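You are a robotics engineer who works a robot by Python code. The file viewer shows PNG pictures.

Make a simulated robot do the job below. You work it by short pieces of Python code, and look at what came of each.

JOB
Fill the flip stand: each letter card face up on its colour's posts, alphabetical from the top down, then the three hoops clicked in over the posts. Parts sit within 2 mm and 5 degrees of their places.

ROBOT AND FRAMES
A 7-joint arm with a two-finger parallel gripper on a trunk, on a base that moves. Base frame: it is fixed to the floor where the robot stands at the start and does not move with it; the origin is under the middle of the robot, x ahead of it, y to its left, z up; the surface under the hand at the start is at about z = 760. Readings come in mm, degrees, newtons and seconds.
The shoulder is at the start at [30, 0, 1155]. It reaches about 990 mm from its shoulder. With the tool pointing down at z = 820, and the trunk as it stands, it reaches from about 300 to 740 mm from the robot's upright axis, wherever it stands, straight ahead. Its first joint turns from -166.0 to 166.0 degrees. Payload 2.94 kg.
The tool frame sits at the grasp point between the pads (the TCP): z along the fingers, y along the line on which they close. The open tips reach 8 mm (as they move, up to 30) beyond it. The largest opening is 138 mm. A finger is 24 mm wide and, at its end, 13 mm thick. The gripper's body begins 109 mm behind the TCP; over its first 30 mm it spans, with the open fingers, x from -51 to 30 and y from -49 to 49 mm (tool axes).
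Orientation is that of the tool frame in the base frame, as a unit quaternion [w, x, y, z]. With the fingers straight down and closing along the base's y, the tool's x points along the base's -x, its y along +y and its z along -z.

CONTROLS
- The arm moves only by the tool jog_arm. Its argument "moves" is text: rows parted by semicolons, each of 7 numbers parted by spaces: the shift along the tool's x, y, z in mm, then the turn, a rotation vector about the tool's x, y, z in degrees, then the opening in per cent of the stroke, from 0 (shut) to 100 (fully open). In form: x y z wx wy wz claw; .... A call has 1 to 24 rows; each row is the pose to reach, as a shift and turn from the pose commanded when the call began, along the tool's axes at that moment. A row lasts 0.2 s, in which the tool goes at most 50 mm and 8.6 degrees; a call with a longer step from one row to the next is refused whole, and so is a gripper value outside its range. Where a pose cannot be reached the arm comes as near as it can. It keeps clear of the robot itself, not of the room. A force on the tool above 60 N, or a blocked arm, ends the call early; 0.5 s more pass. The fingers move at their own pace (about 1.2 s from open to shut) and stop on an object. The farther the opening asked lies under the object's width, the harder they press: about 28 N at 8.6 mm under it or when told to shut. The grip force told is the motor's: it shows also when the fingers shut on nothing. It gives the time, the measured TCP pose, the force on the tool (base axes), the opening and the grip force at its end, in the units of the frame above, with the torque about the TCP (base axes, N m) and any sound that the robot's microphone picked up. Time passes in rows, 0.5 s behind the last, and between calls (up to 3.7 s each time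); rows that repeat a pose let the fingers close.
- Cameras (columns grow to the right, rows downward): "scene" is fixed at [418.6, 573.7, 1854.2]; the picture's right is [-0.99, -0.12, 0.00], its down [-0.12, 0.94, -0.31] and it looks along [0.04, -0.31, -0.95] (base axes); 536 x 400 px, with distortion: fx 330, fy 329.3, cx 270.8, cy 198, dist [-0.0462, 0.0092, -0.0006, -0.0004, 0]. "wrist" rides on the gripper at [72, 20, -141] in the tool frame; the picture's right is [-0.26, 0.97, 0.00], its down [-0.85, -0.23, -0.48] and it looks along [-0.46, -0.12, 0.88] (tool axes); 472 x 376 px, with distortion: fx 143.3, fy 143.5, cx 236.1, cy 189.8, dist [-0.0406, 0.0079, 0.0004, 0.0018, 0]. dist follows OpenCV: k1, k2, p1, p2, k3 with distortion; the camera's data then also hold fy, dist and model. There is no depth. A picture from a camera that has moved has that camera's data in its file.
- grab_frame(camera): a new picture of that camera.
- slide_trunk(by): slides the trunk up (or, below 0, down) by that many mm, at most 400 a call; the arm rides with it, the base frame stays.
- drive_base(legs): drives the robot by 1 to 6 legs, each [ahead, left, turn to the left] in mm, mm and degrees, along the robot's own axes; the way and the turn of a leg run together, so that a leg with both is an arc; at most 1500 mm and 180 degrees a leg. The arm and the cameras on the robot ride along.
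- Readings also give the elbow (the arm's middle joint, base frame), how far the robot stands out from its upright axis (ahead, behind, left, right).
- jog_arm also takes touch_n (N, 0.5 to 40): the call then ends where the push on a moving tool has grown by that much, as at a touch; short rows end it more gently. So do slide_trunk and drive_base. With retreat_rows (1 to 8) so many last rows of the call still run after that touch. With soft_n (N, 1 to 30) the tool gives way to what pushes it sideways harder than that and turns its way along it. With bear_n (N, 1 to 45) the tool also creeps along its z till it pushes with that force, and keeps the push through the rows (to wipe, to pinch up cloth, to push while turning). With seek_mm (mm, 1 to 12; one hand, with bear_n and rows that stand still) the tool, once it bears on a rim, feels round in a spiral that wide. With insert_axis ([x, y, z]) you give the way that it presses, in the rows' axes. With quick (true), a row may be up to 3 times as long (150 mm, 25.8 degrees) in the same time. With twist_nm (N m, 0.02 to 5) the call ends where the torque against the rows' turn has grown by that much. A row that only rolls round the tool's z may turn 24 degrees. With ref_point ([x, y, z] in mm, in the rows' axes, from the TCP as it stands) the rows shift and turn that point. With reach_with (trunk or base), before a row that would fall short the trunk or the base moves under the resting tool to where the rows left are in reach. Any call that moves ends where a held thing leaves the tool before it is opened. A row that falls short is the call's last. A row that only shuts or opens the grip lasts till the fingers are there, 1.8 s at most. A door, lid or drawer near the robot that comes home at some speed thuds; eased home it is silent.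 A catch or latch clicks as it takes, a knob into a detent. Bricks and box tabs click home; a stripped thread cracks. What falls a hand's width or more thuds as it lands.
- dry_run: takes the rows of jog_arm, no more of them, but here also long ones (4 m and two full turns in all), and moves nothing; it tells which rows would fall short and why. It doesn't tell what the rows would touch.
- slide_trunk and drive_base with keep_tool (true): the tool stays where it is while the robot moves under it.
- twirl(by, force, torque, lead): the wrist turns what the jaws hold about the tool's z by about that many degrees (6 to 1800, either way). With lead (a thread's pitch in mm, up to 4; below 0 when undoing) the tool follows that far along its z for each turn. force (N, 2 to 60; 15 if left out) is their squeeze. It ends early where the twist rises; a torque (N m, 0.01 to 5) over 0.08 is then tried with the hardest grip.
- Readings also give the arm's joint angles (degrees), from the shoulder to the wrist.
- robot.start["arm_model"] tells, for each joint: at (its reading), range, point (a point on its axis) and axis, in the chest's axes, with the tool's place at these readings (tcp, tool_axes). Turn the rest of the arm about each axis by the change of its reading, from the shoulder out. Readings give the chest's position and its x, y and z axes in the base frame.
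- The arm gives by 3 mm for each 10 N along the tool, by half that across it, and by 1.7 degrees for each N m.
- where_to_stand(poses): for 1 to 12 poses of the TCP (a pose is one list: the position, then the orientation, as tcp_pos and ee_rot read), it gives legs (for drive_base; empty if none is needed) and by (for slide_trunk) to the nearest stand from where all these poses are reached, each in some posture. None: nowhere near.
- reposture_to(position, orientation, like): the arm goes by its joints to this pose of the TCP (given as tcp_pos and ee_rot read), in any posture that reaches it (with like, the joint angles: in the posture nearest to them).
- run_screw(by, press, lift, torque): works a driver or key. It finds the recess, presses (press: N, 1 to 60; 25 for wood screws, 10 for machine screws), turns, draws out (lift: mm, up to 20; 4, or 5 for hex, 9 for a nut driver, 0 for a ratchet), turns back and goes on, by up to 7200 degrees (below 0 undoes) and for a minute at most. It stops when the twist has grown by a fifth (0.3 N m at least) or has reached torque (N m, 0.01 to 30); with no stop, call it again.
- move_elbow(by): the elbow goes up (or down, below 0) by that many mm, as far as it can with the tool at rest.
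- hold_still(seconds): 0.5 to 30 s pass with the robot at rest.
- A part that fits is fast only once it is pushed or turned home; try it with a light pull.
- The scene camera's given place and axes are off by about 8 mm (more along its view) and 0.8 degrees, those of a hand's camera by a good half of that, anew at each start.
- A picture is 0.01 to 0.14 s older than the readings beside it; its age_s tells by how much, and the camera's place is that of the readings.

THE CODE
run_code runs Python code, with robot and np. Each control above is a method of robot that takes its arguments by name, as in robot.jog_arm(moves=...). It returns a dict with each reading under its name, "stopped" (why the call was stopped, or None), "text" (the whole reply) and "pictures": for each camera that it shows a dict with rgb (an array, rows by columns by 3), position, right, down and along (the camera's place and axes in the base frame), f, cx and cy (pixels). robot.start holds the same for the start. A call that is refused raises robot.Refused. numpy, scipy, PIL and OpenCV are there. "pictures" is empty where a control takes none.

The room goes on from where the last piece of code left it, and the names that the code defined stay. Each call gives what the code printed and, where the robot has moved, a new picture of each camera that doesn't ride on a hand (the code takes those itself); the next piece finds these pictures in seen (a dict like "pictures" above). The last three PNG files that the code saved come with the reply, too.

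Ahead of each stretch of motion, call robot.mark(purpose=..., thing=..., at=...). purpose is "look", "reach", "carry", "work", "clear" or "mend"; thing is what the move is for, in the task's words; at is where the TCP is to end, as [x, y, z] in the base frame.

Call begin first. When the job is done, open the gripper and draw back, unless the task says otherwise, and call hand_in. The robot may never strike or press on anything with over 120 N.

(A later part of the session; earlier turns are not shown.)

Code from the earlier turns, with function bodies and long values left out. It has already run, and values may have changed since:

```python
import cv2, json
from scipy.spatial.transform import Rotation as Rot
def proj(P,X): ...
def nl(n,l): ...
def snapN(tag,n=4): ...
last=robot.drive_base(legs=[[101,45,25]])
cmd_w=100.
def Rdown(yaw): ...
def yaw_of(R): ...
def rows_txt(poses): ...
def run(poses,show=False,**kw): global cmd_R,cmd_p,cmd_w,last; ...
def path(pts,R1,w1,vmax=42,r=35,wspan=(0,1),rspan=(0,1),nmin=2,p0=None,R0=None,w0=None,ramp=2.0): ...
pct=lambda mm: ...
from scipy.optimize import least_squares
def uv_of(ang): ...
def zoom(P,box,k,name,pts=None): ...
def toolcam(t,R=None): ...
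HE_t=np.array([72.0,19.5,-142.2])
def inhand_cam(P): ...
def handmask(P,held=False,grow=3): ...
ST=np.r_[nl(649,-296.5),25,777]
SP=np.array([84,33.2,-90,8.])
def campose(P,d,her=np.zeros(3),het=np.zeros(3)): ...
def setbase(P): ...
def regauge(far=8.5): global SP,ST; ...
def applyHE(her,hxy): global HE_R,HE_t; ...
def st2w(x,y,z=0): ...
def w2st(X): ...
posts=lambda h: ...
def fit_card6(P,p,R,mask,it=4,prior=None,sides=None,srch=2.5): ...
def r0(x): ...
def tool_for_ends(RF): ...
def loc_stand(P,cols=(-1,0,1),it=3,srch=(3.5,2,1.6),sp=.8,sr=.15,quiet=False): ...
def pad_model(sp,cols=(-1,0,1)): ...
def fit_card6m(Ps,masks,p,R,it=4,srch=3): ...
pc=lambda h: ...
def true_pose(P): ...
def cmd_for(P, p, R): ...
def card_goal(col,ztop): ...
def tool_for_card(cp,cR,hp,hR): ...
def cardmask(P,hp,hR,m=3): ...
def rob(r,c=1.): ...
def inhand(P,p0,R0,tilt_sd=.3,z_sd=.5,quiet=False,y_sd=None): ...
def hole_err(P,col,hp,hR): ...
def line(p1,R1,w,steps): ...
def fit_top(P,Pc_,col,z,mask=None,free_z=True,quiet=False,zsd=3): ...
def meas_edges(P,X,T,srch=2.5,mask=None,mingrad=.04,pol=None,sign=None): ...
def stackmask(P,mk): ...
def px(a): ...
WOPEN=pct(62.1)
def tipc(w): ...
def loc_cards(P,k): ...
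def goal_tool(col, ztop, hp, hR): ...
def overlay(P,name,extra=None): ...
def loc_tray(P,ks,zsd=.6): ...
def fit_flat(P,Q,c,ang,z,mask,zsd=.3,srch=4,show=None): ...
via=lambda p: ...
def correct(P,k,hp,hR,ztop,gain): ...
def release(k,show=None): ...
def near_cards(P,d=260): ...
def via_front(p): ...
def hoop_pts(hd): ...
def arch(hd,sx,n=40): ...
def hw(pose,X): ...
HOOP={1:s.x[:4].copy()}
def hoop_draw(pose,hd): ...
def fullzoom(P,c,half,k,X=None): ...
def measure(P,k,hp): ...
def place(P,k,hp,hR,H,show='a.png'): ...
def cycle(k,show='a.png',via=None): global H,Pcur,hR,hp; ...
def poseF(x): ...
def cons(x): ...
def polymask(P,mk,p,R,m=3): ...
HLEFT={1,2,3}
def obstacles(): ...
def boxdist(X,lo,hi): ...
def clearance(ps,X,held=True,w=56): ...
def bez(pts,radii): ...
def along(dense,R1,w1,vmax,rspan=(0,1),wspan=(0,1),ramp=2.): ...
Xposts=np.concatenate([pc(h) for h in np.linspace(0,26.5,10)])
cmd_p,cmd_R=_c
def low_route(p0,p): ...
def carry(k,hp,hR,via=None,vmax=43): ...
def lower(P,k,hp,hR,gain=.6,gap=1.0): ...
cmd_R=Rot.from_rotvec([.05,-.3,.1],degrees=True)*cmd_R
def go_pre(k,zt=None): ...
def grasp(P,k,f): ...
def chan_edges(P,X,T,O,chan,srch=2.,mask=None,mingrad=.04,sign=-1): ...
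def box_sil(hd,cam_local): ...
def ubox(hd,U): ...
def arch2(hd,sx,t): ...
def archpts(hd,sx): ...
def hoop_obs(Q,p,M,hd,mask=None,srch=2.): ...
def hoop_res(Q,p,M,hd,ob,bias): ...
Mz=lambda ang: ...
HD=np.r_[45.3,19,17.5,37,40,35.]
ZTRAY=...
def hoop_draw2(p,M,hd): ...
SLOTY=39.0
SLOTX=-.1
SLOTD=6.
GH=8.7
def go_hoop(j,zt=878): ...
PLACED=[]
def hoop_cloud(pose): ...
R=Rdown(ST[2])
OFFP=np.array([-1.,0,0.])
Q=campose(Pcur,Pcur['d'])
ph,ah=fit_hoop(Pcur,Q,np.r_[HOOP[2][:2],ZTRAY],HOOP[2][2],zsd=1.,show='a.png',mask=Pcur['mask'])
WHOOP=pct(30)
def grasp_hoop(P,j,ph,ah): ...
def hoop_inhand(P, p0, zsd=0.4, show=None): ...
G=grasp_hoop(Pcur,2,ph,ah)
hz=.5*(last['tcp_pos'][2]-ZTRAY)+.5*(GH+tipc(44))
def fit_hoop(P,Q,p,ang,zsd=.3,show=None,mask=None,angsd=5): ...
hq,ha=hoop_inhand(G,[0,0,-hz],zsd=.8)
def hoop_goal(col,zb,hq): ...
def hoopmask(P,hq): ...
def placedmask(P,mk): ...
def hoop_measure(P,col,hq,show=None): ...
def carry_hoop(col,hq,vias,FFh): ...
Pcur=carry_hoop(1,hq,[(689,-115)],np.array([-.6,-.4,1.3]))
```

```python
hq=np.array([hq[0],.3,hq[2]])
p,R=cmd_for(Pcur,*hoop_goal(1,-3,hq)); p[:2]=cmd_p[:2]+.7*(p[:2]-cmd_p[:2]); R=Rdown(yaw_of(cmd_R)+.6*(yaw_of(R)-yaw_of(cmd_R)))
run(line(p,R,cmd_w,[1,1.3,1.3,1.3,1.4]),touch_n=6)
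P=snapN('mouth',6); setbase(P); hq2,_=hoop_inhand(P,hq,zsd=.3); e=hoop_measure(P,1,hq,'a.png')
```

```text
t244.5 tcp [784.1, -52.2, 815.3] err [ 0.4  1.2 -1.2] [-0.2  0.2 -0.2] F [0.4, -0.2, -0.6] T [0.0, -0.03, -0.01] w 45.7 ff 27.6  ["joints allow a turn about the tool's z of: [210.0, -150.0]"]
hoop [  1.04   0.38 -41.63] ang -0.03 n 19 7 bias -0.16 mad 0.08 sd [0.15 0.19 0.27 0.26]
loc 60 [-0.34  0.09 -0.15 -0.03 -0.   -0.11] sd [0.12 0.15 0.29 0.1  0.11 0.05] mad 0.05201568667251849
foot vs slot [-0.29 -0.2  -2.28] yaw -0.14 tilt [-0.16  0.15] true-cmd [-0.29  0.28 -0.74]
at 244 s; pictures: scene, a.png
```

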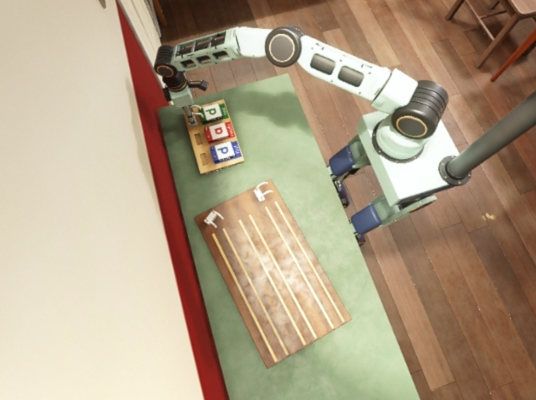

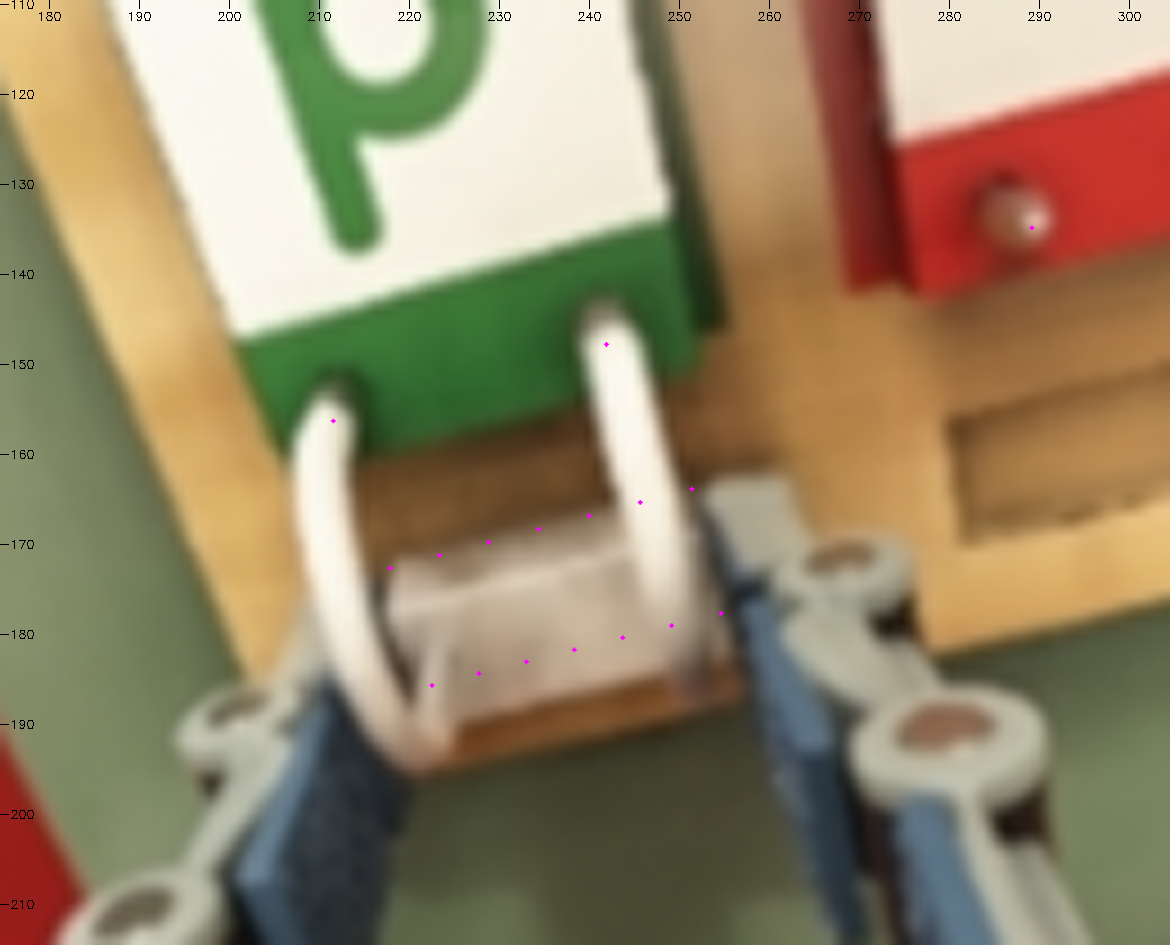

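```python
robot.mark(purpose='work',thing='press the hoop home over the green posts',at=list(cmd_p-[0,0,3.7]))
z_m=cmd_p[2]; e_m=e[2]
ps=line(cmd_p-[0,0,6+e[2]+5.8],cmd_R,cmd_w,[2,2,2,2,1.5]); ps+=[ps[-1]]*2
run(ps,touch_n=32,show=True)
P=snapN('pressed',6); setbase(P); hq2,_=hoop_inhand(P,hq,zsd=1.5); e=hoop_measure(P,1,hq,'a.png')
```

```text
t246.0 tcp [784.3, -52.9, 813.4] err [0.6 0.5 6.5] [ 0.1  0.1 -0.2] F [-1.9, 0.8, 9.9] T [0.15, 0.08, 0.05] w 45.7 ff 27.9  ['mean force: [-1.2, 0.27, 9.83]', "joints allow a turn about the tool's z of: [210.0, -150.0]", 'heard: snap']
time: 246.0
tcp_pos: [784.3, -52.9, 813.4]
ee_rot: [-0.001, -0.217, 0.976, 0.001]
wrist_force: [-1.9, 0.8, 9.9]
mean force: [-1.2, 0.27, 9.83]
wrist_torque: [0.15, 0.08, 0.05]
width: 45.7
finger_force: 27.9
joint angles: [46.8, 80.6, 38.6, 39.6, -41.2, 68.8, -22.8]
elbow: [449.4, -44.3, 1188.4]
joints allow a turn about the tool's z of: [210.0, -150.0]
trunk travel left (down, up): [-376.0, 78.0]
robot x, y, heading: [87.2, 63.9, 24.0]
stands out: [645.0, 283.0, 283.0, 439.0]
chest position: [83.0, 64.5, 1155.6]
chest axes: [[0.9146, 0.4043, 0.0011], [-0.4043, 0.9146, -0.0007], [-0.0013, 0.0002, 1.0]]
heard: snap
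hoop [  1.51   0.32 -41.79] ang 0.03 n 19 7 bias -0.38 mad 0.13 sd [0.27 0.23 0.61 0.27]
loc 59 [ 0.11  0.01  2.18 -0.03  0.01 -0.14] sd [0.11 0.15 0.31 0.1  0.11 0.05] mad 0.061924732666291726
foot vs slot [ 0.21  0.2  -5.65] yaw -0.17 tilt [0.04 0.12] true-cmd [ 0.26 -0.15  5.41]
at 246 s; pictures: scene, a.png
```

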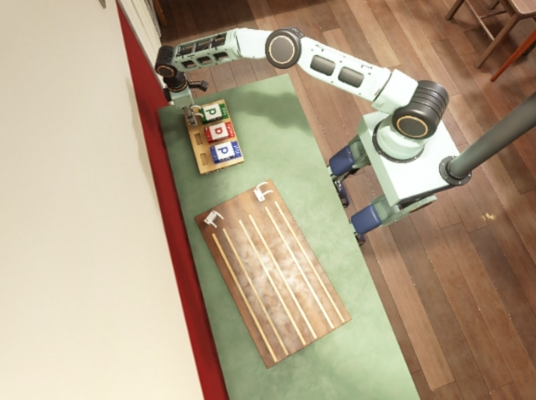

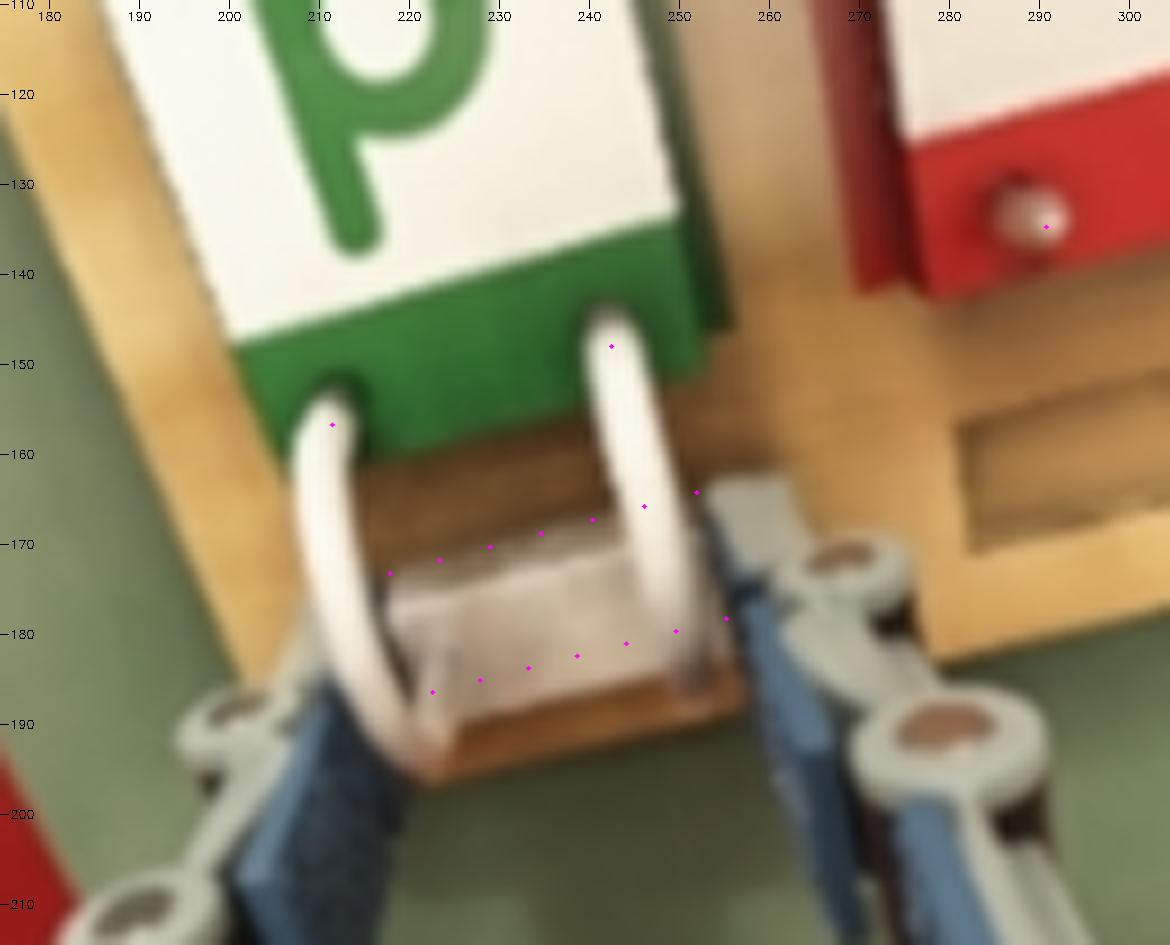

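```python
robot.mark(purpose='work',thing='try the hoop with a light pull',at=list(cmd_p+[0,0,6.5]))
ps=line(cmd_p+[0,0,6.2+2.6],cmd_R,cmd_w,[3,3,1.8,1]); ps+=[ps[-1]]*3
run(ps)
P=snapN('pulled',6); setbase(P); e=hoop_measure(P,1,hq,'a.png')
```

```text
t247.5 tcp [784.4, -52.9, 813.4] err [ 0.7  0.5 -2.3] [ 0.1  0.1 -0.2] F [-0.6, -0.3, -4.7] T [0.36, -0.15, -0.01] w 45.7 ff 27.9  ['mean force: [0.19, 0.23, -4.09]', "joints allow a turn about the tool's z of: [210.0, -150.0]"]
loc 61 [-0.01 -0.04 -2.25  0.05 -0.01 -0.13] sd [0.11 0.15 0.31 0.11 0.11 0.05] mad 0.06317072200948415
foot vs slot [ 0.17  0.15 -5.68] yaw -0.16 tilt [0.12 0.1 ] true-cmd [ 0.19 -0.19 -3.42]
at 248 s; pictures: scene, a.png
```

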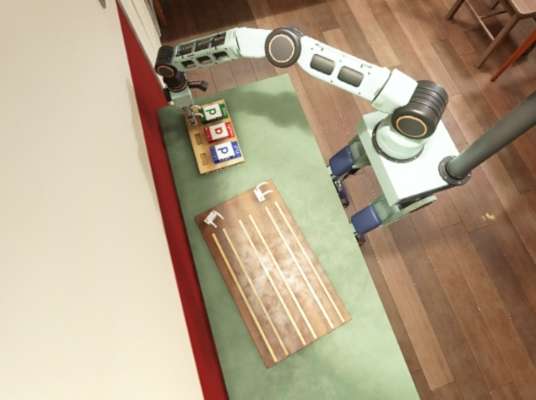

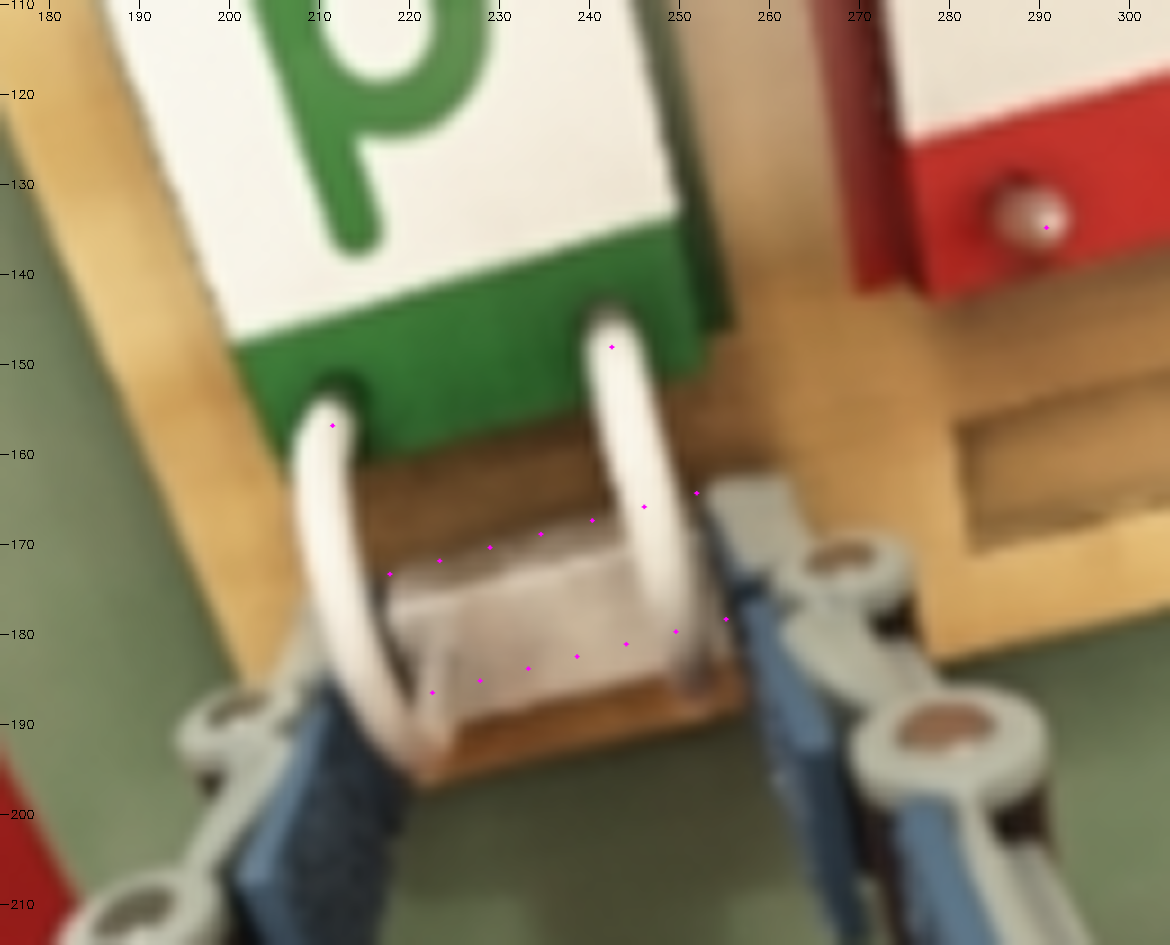

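```python
def release_hoop(col):
    robot.mark(purpose='clear',thing='hoop',at=list(cmd_p+[0,0,65]))
    run([(cmd_p-[0,0,1],cmd_R,WOPEN)])
    c=st2w(col*SP[0]+SLOTX,SLOTY,-SLOTD); PLACED.append(hoop_cloud(np.r_[c[:2],ST[2],c[2]]))
    P=snapN('released hoop',6); setbase(P); return P
Pr_=release_hoop(1); zoom(Pr_,(175,110,305,215),9,'b.png')
Pcur=go_hoop(3,zt=884); Q=campose(Pcur,Pcur['d'])
ph,ah=fit_hoop(Pcur,Q,np.r_[HOOP[3][:2],ZTRAY],HOOP[3][2],zsd=1.,show='a.png',mask=Pcur['mask'])
```

```text
t248.3 tcp [785.2, -53.5, 814.3] err [ 1.5 -0.1 -0.4] [ 0.1  0.1 -0.2] F [0.6, 0.0, 0.8] T [-0.02, 0.02, -0.02] w 62.3 ff 0.1  ["joints allow a turn about the tool's z of: [210.0, -150.0]"]
clear 4.0 16
t251.9 tcp [650.9, 308.2, 827.1] err [2.  0.5 0.3] [-0.2  0.2 -0.1] F [0.3, 0.5, 0.1] T [-0.04, 0.02, 0.03] w 62.3 ff 0.0  ["joints allow a turn about the tool's z of: [150.0, -260.0]"]
hoop [649.97 308.38 766.3 ] ang -28.55 n 19 8 bias 0.10 mad 0.06 sd [0.18 0.39 0.62 0.54]
at 252 s; pictures: scene, b.png, a.png
```

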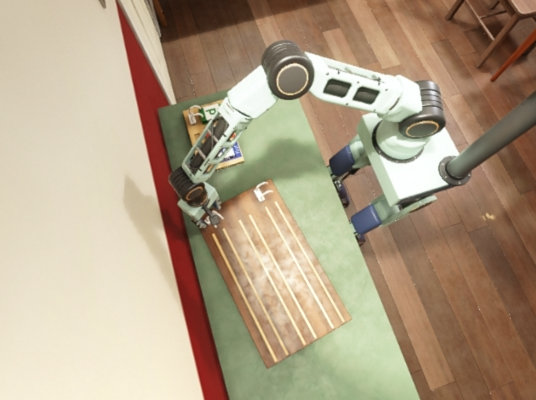

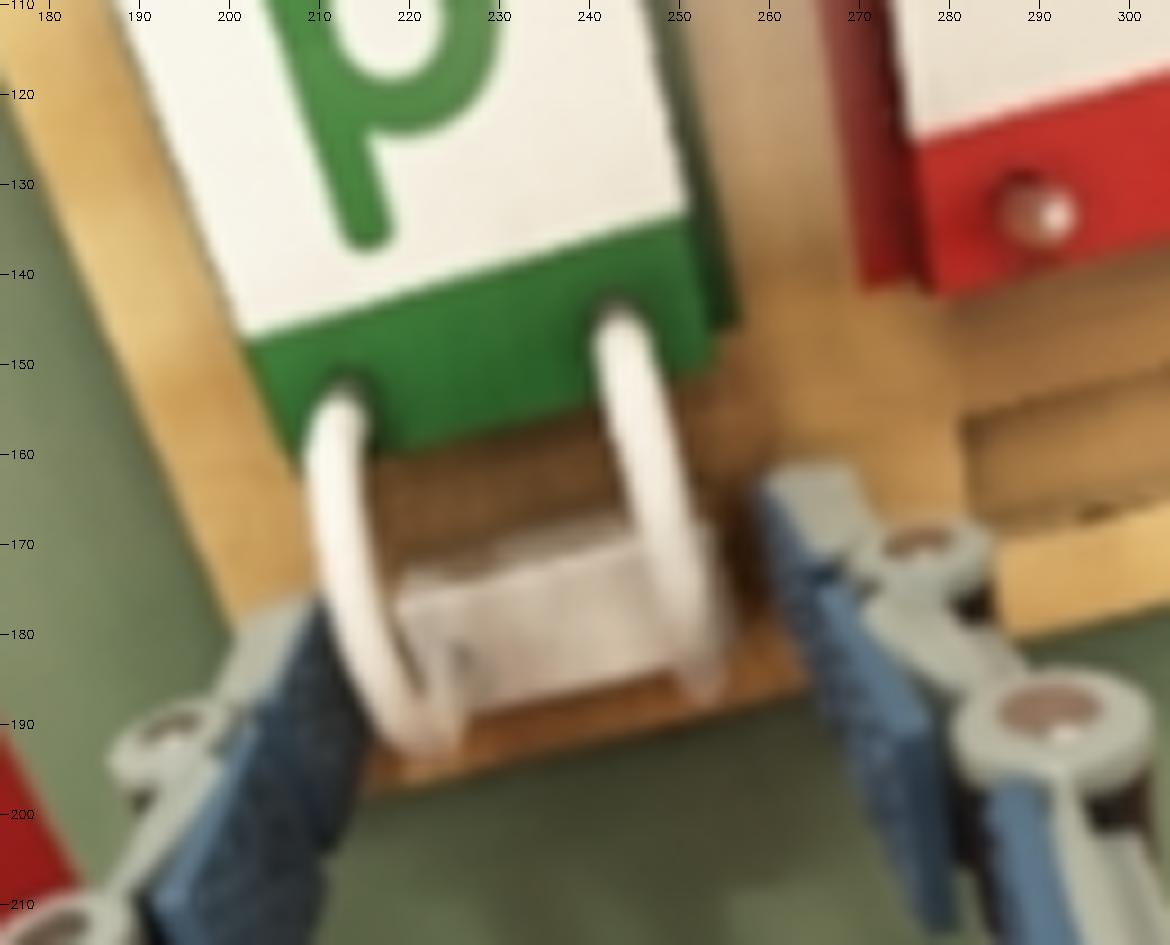

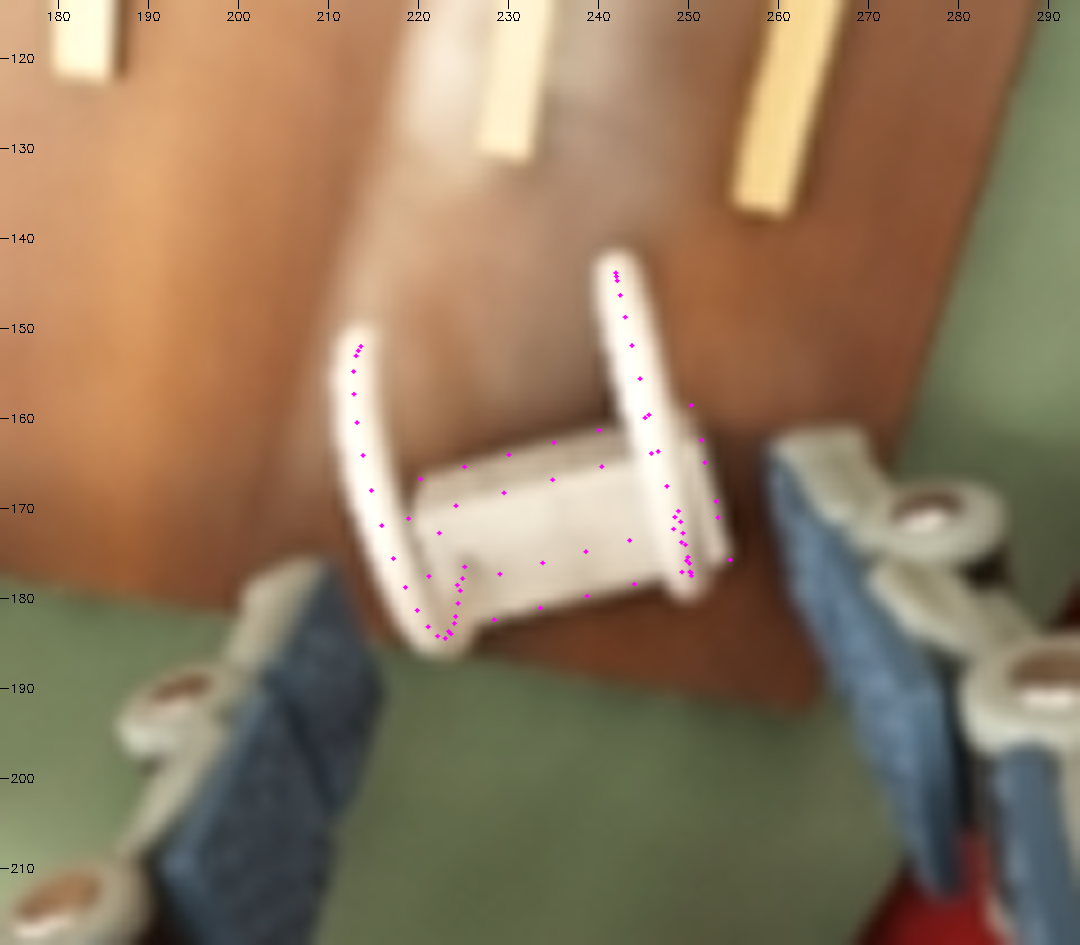

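```python
G=grasp_hoop(Pcur,3,ph,ah)
hz=.5*(last['tcp_pos'][2]-ZTRAY)+.5*(GH+tipc(44))
hq,ha=hoop_inhand(G,[0,0,-hz],zsd=.8)
Pcur=carry_hoop(0,hq,[(692,-125)],np.array([-.2,-.2,1.3]))
hq2,ha2=hoop_inhand(Pcur,hq,zsd=.3); hq=np.r_[(hq[0]+hq2[0])/2,.3,(hq[2]+hq2[2])/2]; e=hoop_measure(Pcur,0,hq,'a.png')
```

```text
t253.6 tcp [650.3, 310.6, 808.2] err [ 1.6  2.1 -0.1] [-0.1  0.1 -0.4] F [0.2, 0.9, 0.1] T [-0.01, 0.0, 0.0] w 45.9 ff 28.3  ['mean force: [0.05, -0.05, 0.02]', "joints allow a turn about the tool's z of: [150.0, -260.0]"]
hoop [  0.91   0.19 -41.74] ang 0.07 n 19 7 bias 0.07 mad 0.05 sd [0.22 0.21 0.51 0.26]
clear 20.4 19
t257.8 tcp [747.5, 22.2, 821.8] err [-0.1  0.1 -1.2] [-0.4  0.  -0.1] F [0.9, 0.9, -0.6] T [-0.01, 0.0, 0.0] w 45.9 ff 27.9  ["joints allow a turn about the tool's z of: [220.0, -170.0]"]
hoop [  0.98   0.46 -41.97] ang 0.13 n 19 7 bias -0.01 mad 0.10 sd [0.15 0.19 0.28 0.25]
loc 76 [-0.04 -0.71 -0.9  -0.15 -0.01 -0.09] sd [0.14 0.15 0.29 0.11 0.13 0.04] mad 0.08000640289708368
foot vs slot [ 1.1  -1.06  3.19] yaw -0.14 tilt [-0.44  0.02] true-cmd [-0.27 -1.04 -1.49]
at 258 s; pictures: scene, a.png
```

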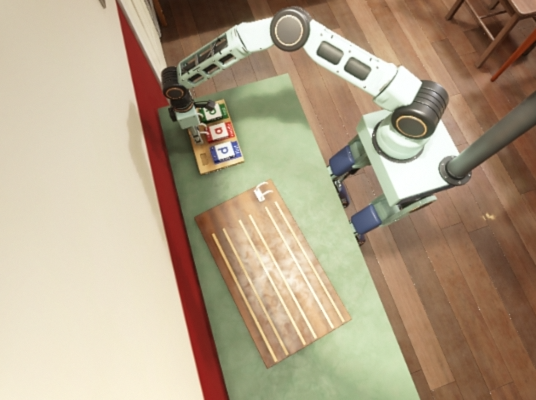

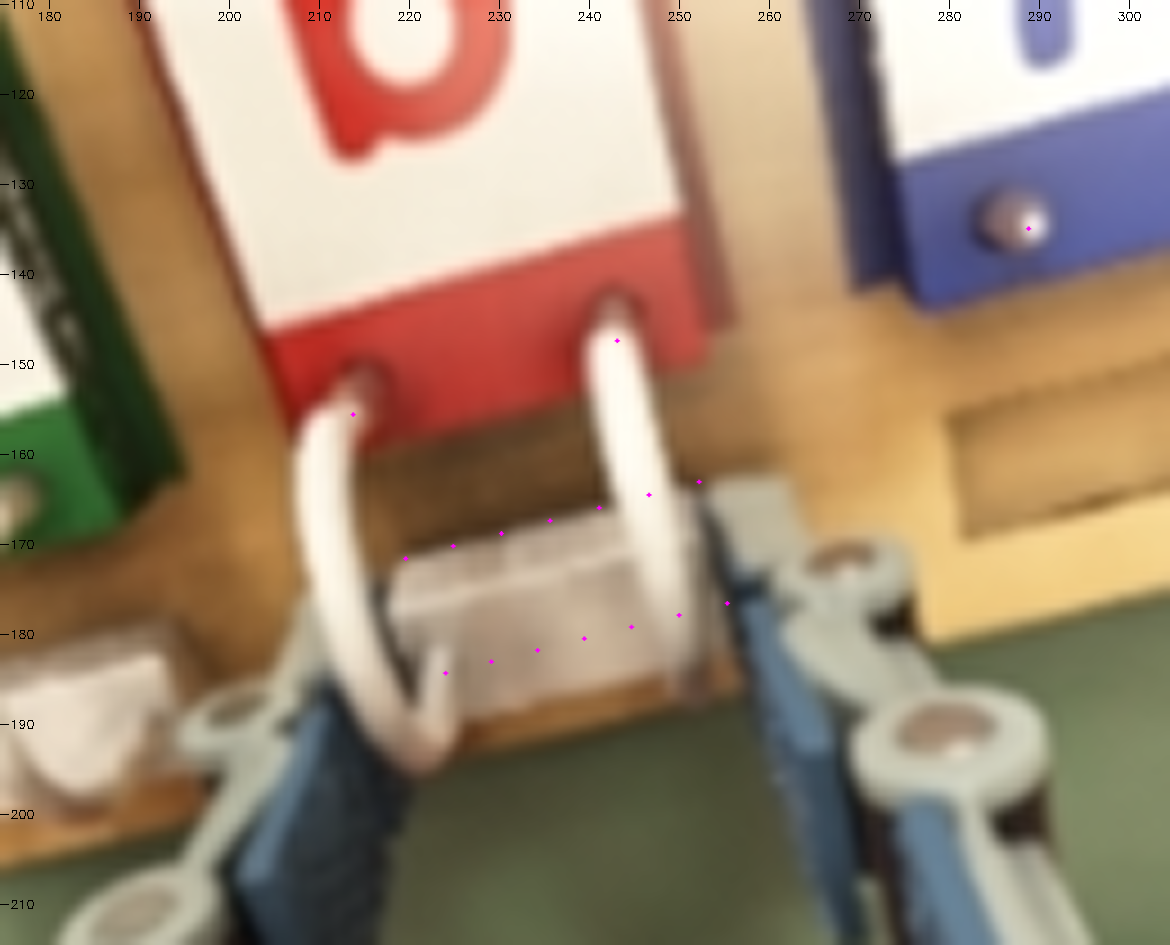

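```python
def mouth(P,col,hq,gain=.65):
    p,R=cmd_for(P,*hoop_goal(col,-3,hq)); p[:2]+=(st2w(.15,.15)-st2w(0,0))[:2]
    p[:2]=cmd_p[:2]+gain*(p[:2]-cmd_p[:2]); R=Rdown(yaw_of(cmd_R)+.6*(yaw_of(R)-yaw_of(cmd_R)))
    run(line(p,R,cmd_w,[1,1.3,1.3,1.3,1.4]),touch_n=7)
    P=snapN('mouth',6); setbase(P); return hoop_measure(P,col,hq,'a.png')
e=mouth(Pcur,0,hq)
```

```text
t259.1 tcp [749.5, 23.2, 816.4] err [ 1.4  0.5 -0.4] [-0.2  0.2 -0.2] F [-1.7, -0.5, 0.6] T [0.0, 0.05, 0.05] w 45.9 ff 27.6  ["joints allow a turn about the tool's z of: [220.0, -170.0]"]
loc 72 [-0.32 -0.41 -0.51 -0.3  -0.02 -0.11] sd [0.12 0.14 0.28 0.11 0.12 0.03] mad 0.057400539490892355
foot vs slot [ 0.42  0.21 -2.23] yaw -0.14 tilt [-0.43  0.14] true-cmd [ 0.24 -0.58 -0.71]
at 259 s; pictures: scene, a.png
```

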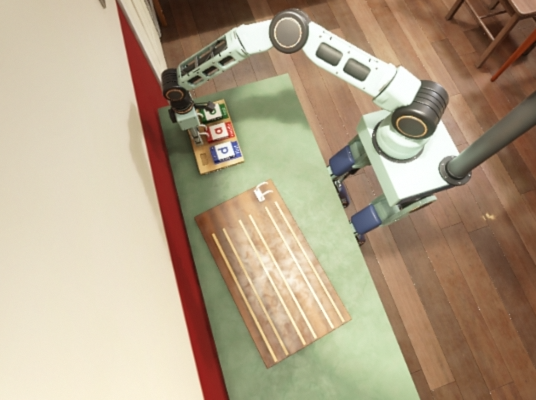

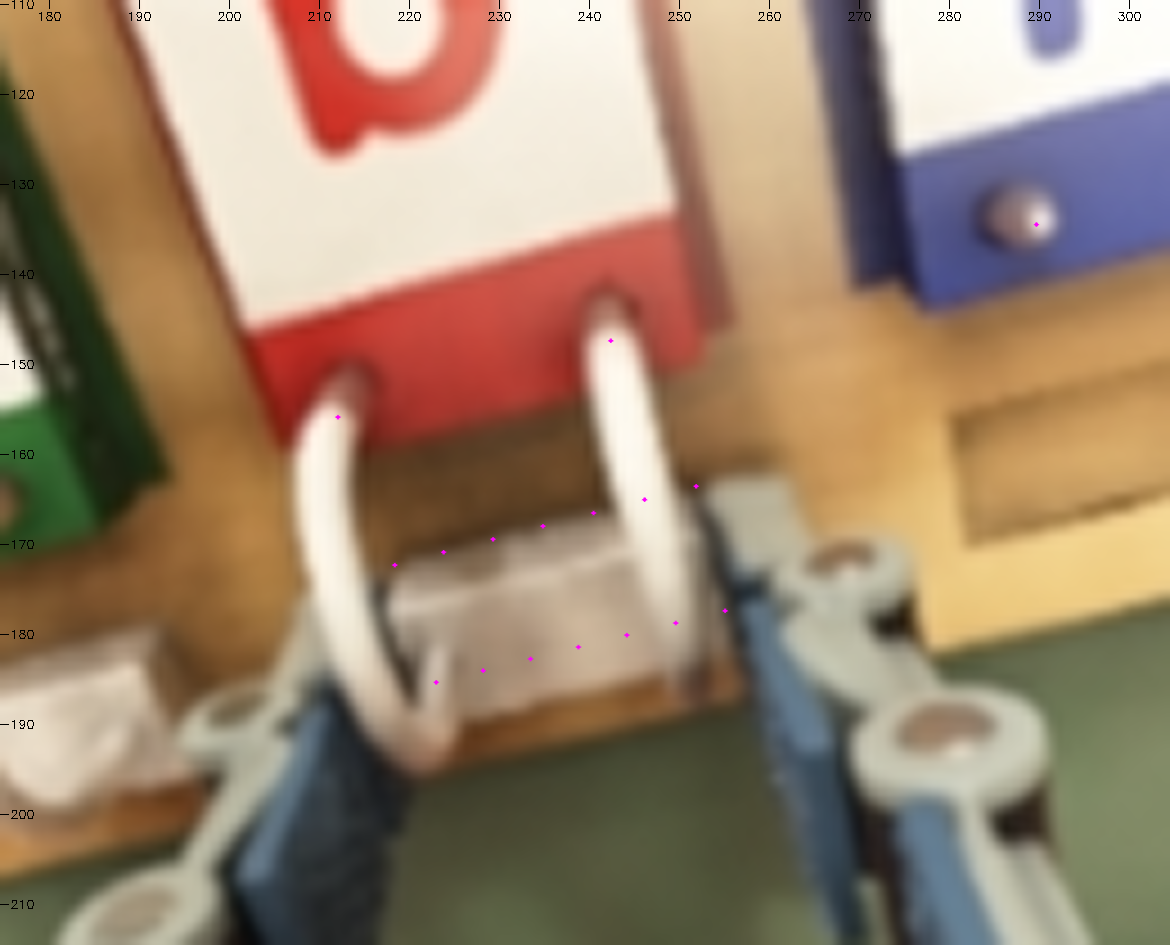

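```python
def press(col,e,hq):
    nm={-1:'blue',0:'red',1:'green'}[col]; assert e[2]<-1.5
    robot.mark(purpose='work',thing='press the hoop home over the %s posts'%nm,at=list(cmd_p-[0,0,6+e[2]]))
    ps=line(cmd_p-[0,0,6+e[2]+5.8],cmd_R,cmd_w,[2,2,2,2,1.5]); ps+=[ps[-1]]*2
    r=run(ps,touch_n=32); P=snapN('pressed',6); setbase(P); e=hoop_measure(P,col,hq)
    assert 'snap' in r['text'] and not r['stopped']
    robot.mark(purpose='work',thing='try the hoop with a light pull',at=list(cmd_p+[0,0,6.5]))
    ps=line(cmd_p+[0,0,6.2+2.2],cmd_R,cmd_w,[3,3,1.8,1]); ps+=[ps[-1]]*3
    run(ps); P=snapN('pulled',6); setbase(P); return hoop_measure(P,col,hq,'a.png')
e=press(0,e,hq)
```

```text
t260.7 tcp [749.6, 22.7, 814.2] err [ 1.5 -0.   7. ] [-0.1  0.1 -0.2] F [-6.3, -0.2, 12.2] T [0.07, 0.17, 0.03] w 45.9 ff 27.6  ['mean force: [-5.46, -0.4, 12.79]', "joints allow a turn about the tool's z of: [220.0, -170.0]", 'heard: snap']
loc 71 [-0.75 -0.41  2.83 -0.15  0.11 -0.12] sd [0.14 0.13 0.32 0.11 0.15 0.03] mad 0.06446681115128583
foot vs slot [ 0.36 -0.22 -4.77] yaw -0.16 tilt [-0.26  0.18] true-cmd [-0.15 -0.83  6.32]
t262.2 tcp [749.6, 22.7, 814.2] err [ 1.5 -0.  -1.4] [-0.   0.1 -0.2] F [-3.0, -0.2, -4.0] T [-0.01, -0.04, 0.02] w 45.9 ff 27.7  ['mean force: [-2.5, -0.86, -4.12]', "joints allow a turn about the tool's z of: [220.0, -170.0]"]
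loc 78 [-0.81 -0.36 -1.35 -0.25  0.07 -0.1 ] sd [0.13 0.13 0.3  0.11 0.14 0.03] mad 0.08016498364529556
foot vs slot [ 0.31 -0.24 -4.74] yaw -0.13 tilt [-0.27  0.16] true-cmd [-0.2  -0.78 -2.05]
at 262 s; pictures: scene, a.png
```

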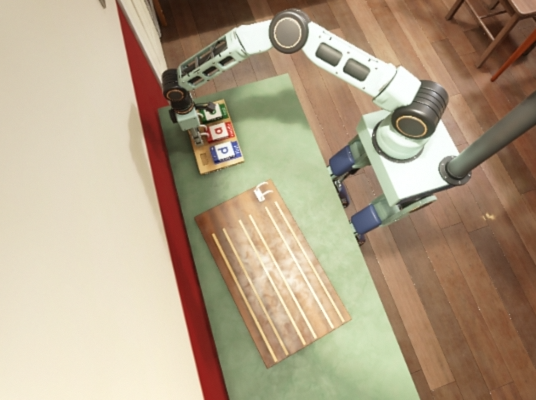

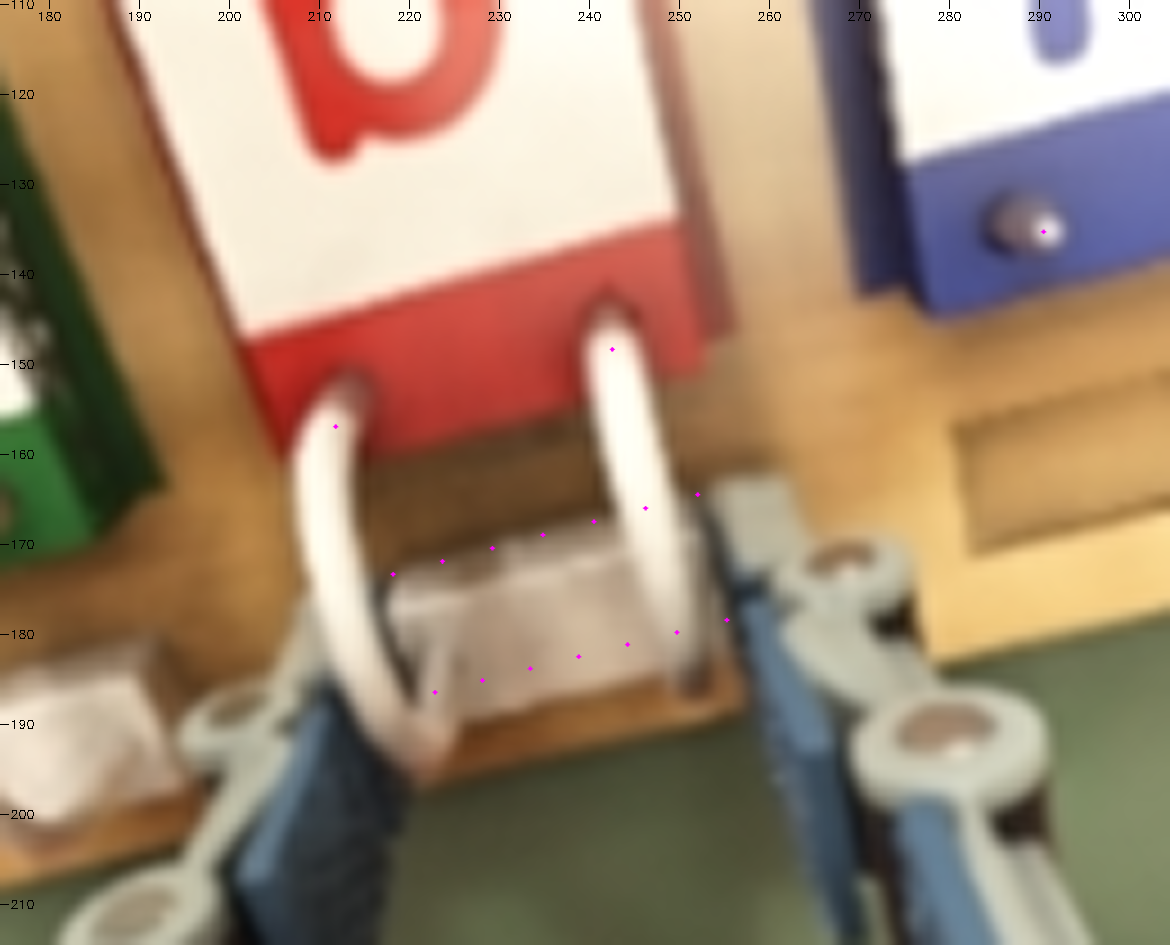

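```python
Pr_=release_hoop(0); zoom(Pr_,(140,110,305,215),7,'b.png')
Pcur=go_hoop(1,zt=884); Q=campose(Pcur,Pcur['d'])
ph,ah=fit_hoop(Pcur,Q,np.r_[HOOP[1][:2],ZTRAY],HOOP[1][2],zsd=1.,show='a.png',mask=Pcur['mask'])
```

```text
t262.9 tcp [750.5, 23.7, 815.7] err [2.4 1.  1.1] [-0.2 -0.1 -0.2] F [-0.7, 0.5, 0.5] T [0.04, 0.01, -0.03] w 61.8 ff 0.0  ["joints allow a turn about the tool's z of: [220.0, -170.0]"]
clear 3.7 14
t266.1 tcp [499.8, 212.8, 827.9] err [0.1 0.4 1.1] [ 0.2  0.4 -0.2] F [-0.1, 0.5, 0.5] T [0.02, -0.02, -0.02] w 61.8 ff 0.1  ["joints allow a turn about the tool's z of: [240.0, -210.0]"]
hoop [499.49 212.24 766.45] ang 35.24 n 19 8 bias 0.21 mad 0.06 sd [0.37 0.25 0.63 0.56]
at 266 s; pictures: scene, b.png, a.png
```

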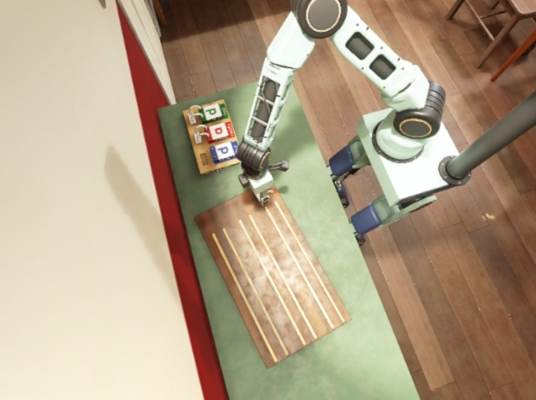

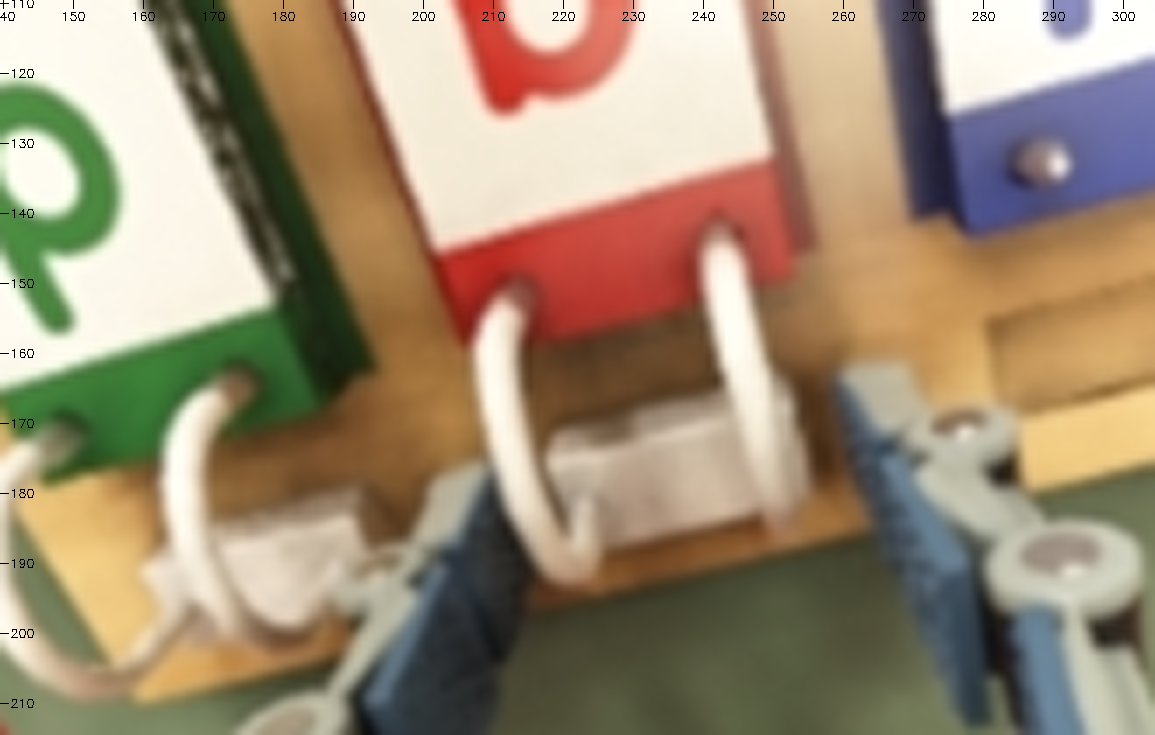

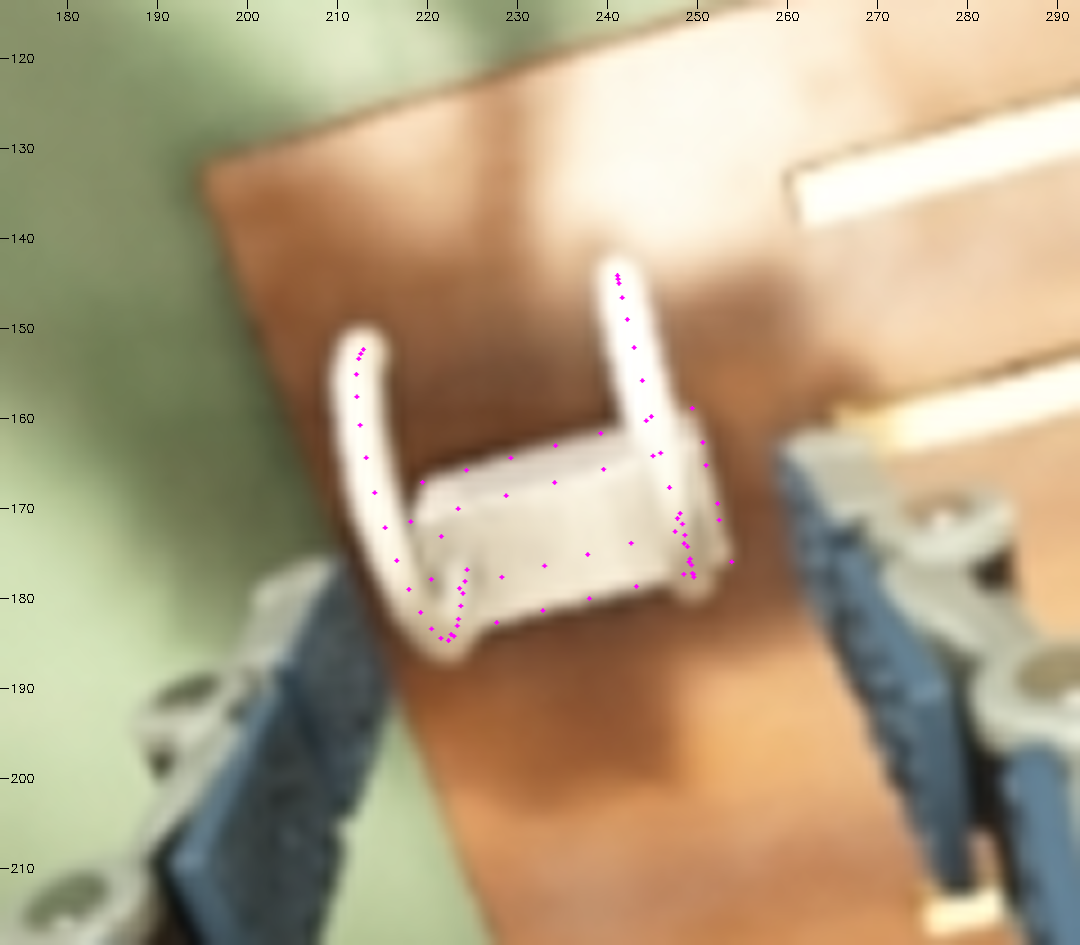

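```python
G=grasp_hoop(Pcur,1,ph,ah)
hz=.5*(last['tcp_pos'][2]-ZTRAY)+.5*(GH+tipc(44))
hq,ha=hoop_inhand(G,[0,0,-hz],zsd=.8)
Pcur=carry_hoop(-1,hq,[(690,-128)],np.array([-.2,.2,1.3]))
hq2,ha2=hoop_inhand(Pcur,hq,zsd=.3); hq=np.r_[(hq[0]+hq2[0])/2,.3,(hq[2]+hq2[2])/2]; e=hoop_measure(Pcur,-1,hq,'a.png')
```

```text
t267.7 tcp [501.0, 213.2, 807.9] err [ 1.7  1.  -0.1] [-0.3  0.1  0.1] F [-1.2, 0.1, 0.2] T [-0.03, -0.02, -0.01] w 45.9 ff 27.4  ['mean force: [0.11, -0.07, 0.03]', "joints allow a turn about the tool's z of: [240.0, -210.0]"]
hoop [  0.64   0.36 -41.71] ang 0.05 n 19 7 bias 0.20 mad 0.06 sd [0.22 0.21 0.5  0.26]
clear 20.6 13
t270.5 tcp [715.2, 97.8, 823.5] err [ 2.7 -0.3  0.5] [ 0.  -0.1 -0.1] F [0.1, 0.6, -0.8] T [0.0, 0.03, 0.0] w 45.9 ff 28.0  ["joints allow a turn about the tool's z of: [220.0, -180.0]"]
hoop [  0.55   0.39 -41.85] ang 0.10 n 20 7 bias -0.02 mad 0.08 sd [0.14 0.18 0.27 0.25]
loc 67 [ 0.14 -1.67 -0.59 -0.13 -0.09 -0.09] sd [0.19 0.1  0.27 0.09 0.13 0.04] mad 0.05127526209124028
foot vs slot [2.5  0.23 4.42] yaw -0.15 tilt [-0.11 -0.18] true-cmd [ 1.36 -2.21 -0.31]
at 271 s; pictures: scene, a.png
```

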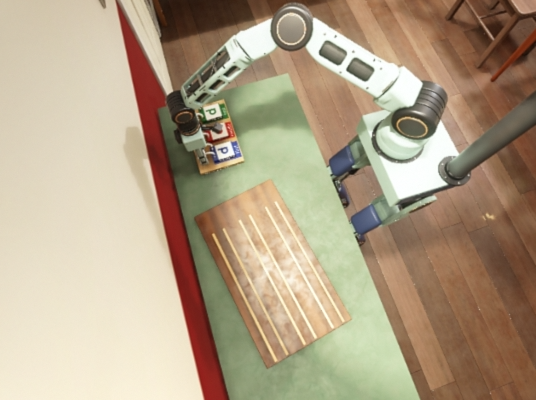

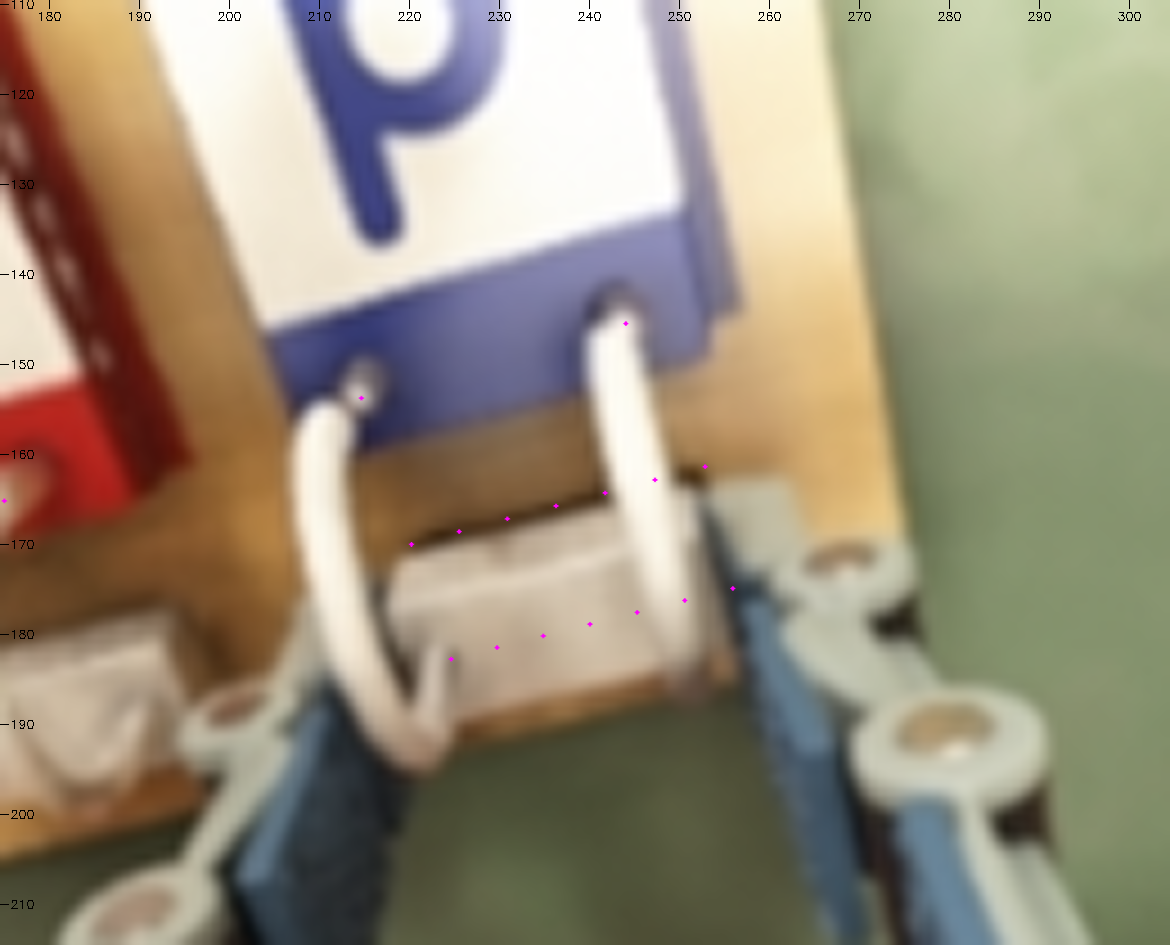

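```python
p,R=cmd_for(Pcur,*hoop_goal(-1,2.0,hq)); p[:2]=cmd_p[:2]+.62*(p[:2]-cmd_p[:2])
run(path([p],cmd_R,cmd_w,nmin=2))
Pcur=snapN('at slot',6); setbase(Pcur); e=hoop_measure(Pcur,-1,hq)
assert np.abs(e[:2]).max()<1.5
e=mouth(Pcur,-1,hq)
```

```text
t271.2 tcp [712.6, 99.6, 819.7] err [ 0.8  0.2 -0.8] [ 0.  -0.1 -0.1] F [-0.4, 0.1, 0.0] T [0.02, 0.02, 0.01] w 45.9 ff 27.8  ["joints allow a turn about the tool's z of: [220.0, -180.0]"]
loc 66 [ 0.37 -0.94 -1.29 -0.14 -0.08 -0.06] sd [0.18 0.09 0.28 0.09 0.13 0.04] mad 0.046606278686359554
foot vs slot [-0.16 -0.1   0.6 ] yaw -0.11 tilt [-0.12 -0.17] true-cmd [ 0.64 -1.23 -1.71]
t272.5 tcp [714.4, 99.3, 818.1] err [2.3 0.1 1.2] [ 0.  -0.1 -0.1] F [-0.2, 0.2, 0.7] T [0.02, -0.01, 0.06] w 45.9 ff 28.0  ["joints allow a turn about the tool's z of: [220.0, -180.0]"]
loc 66 [-0.04 -1.03 -0.76 -0.17 -0.09 -0.05] sd [0.18 0.09 0.27 0.08 0.13 0.04] mad 0.04802921038398408
foot vs slot [ 0.43  0.35 -1.47] yaw -0.09 tilt [-0.15 -0.18] true-cmd [ 0.98 -1.38 -0.19]
at 273 s; pictures: scene, a.png
```

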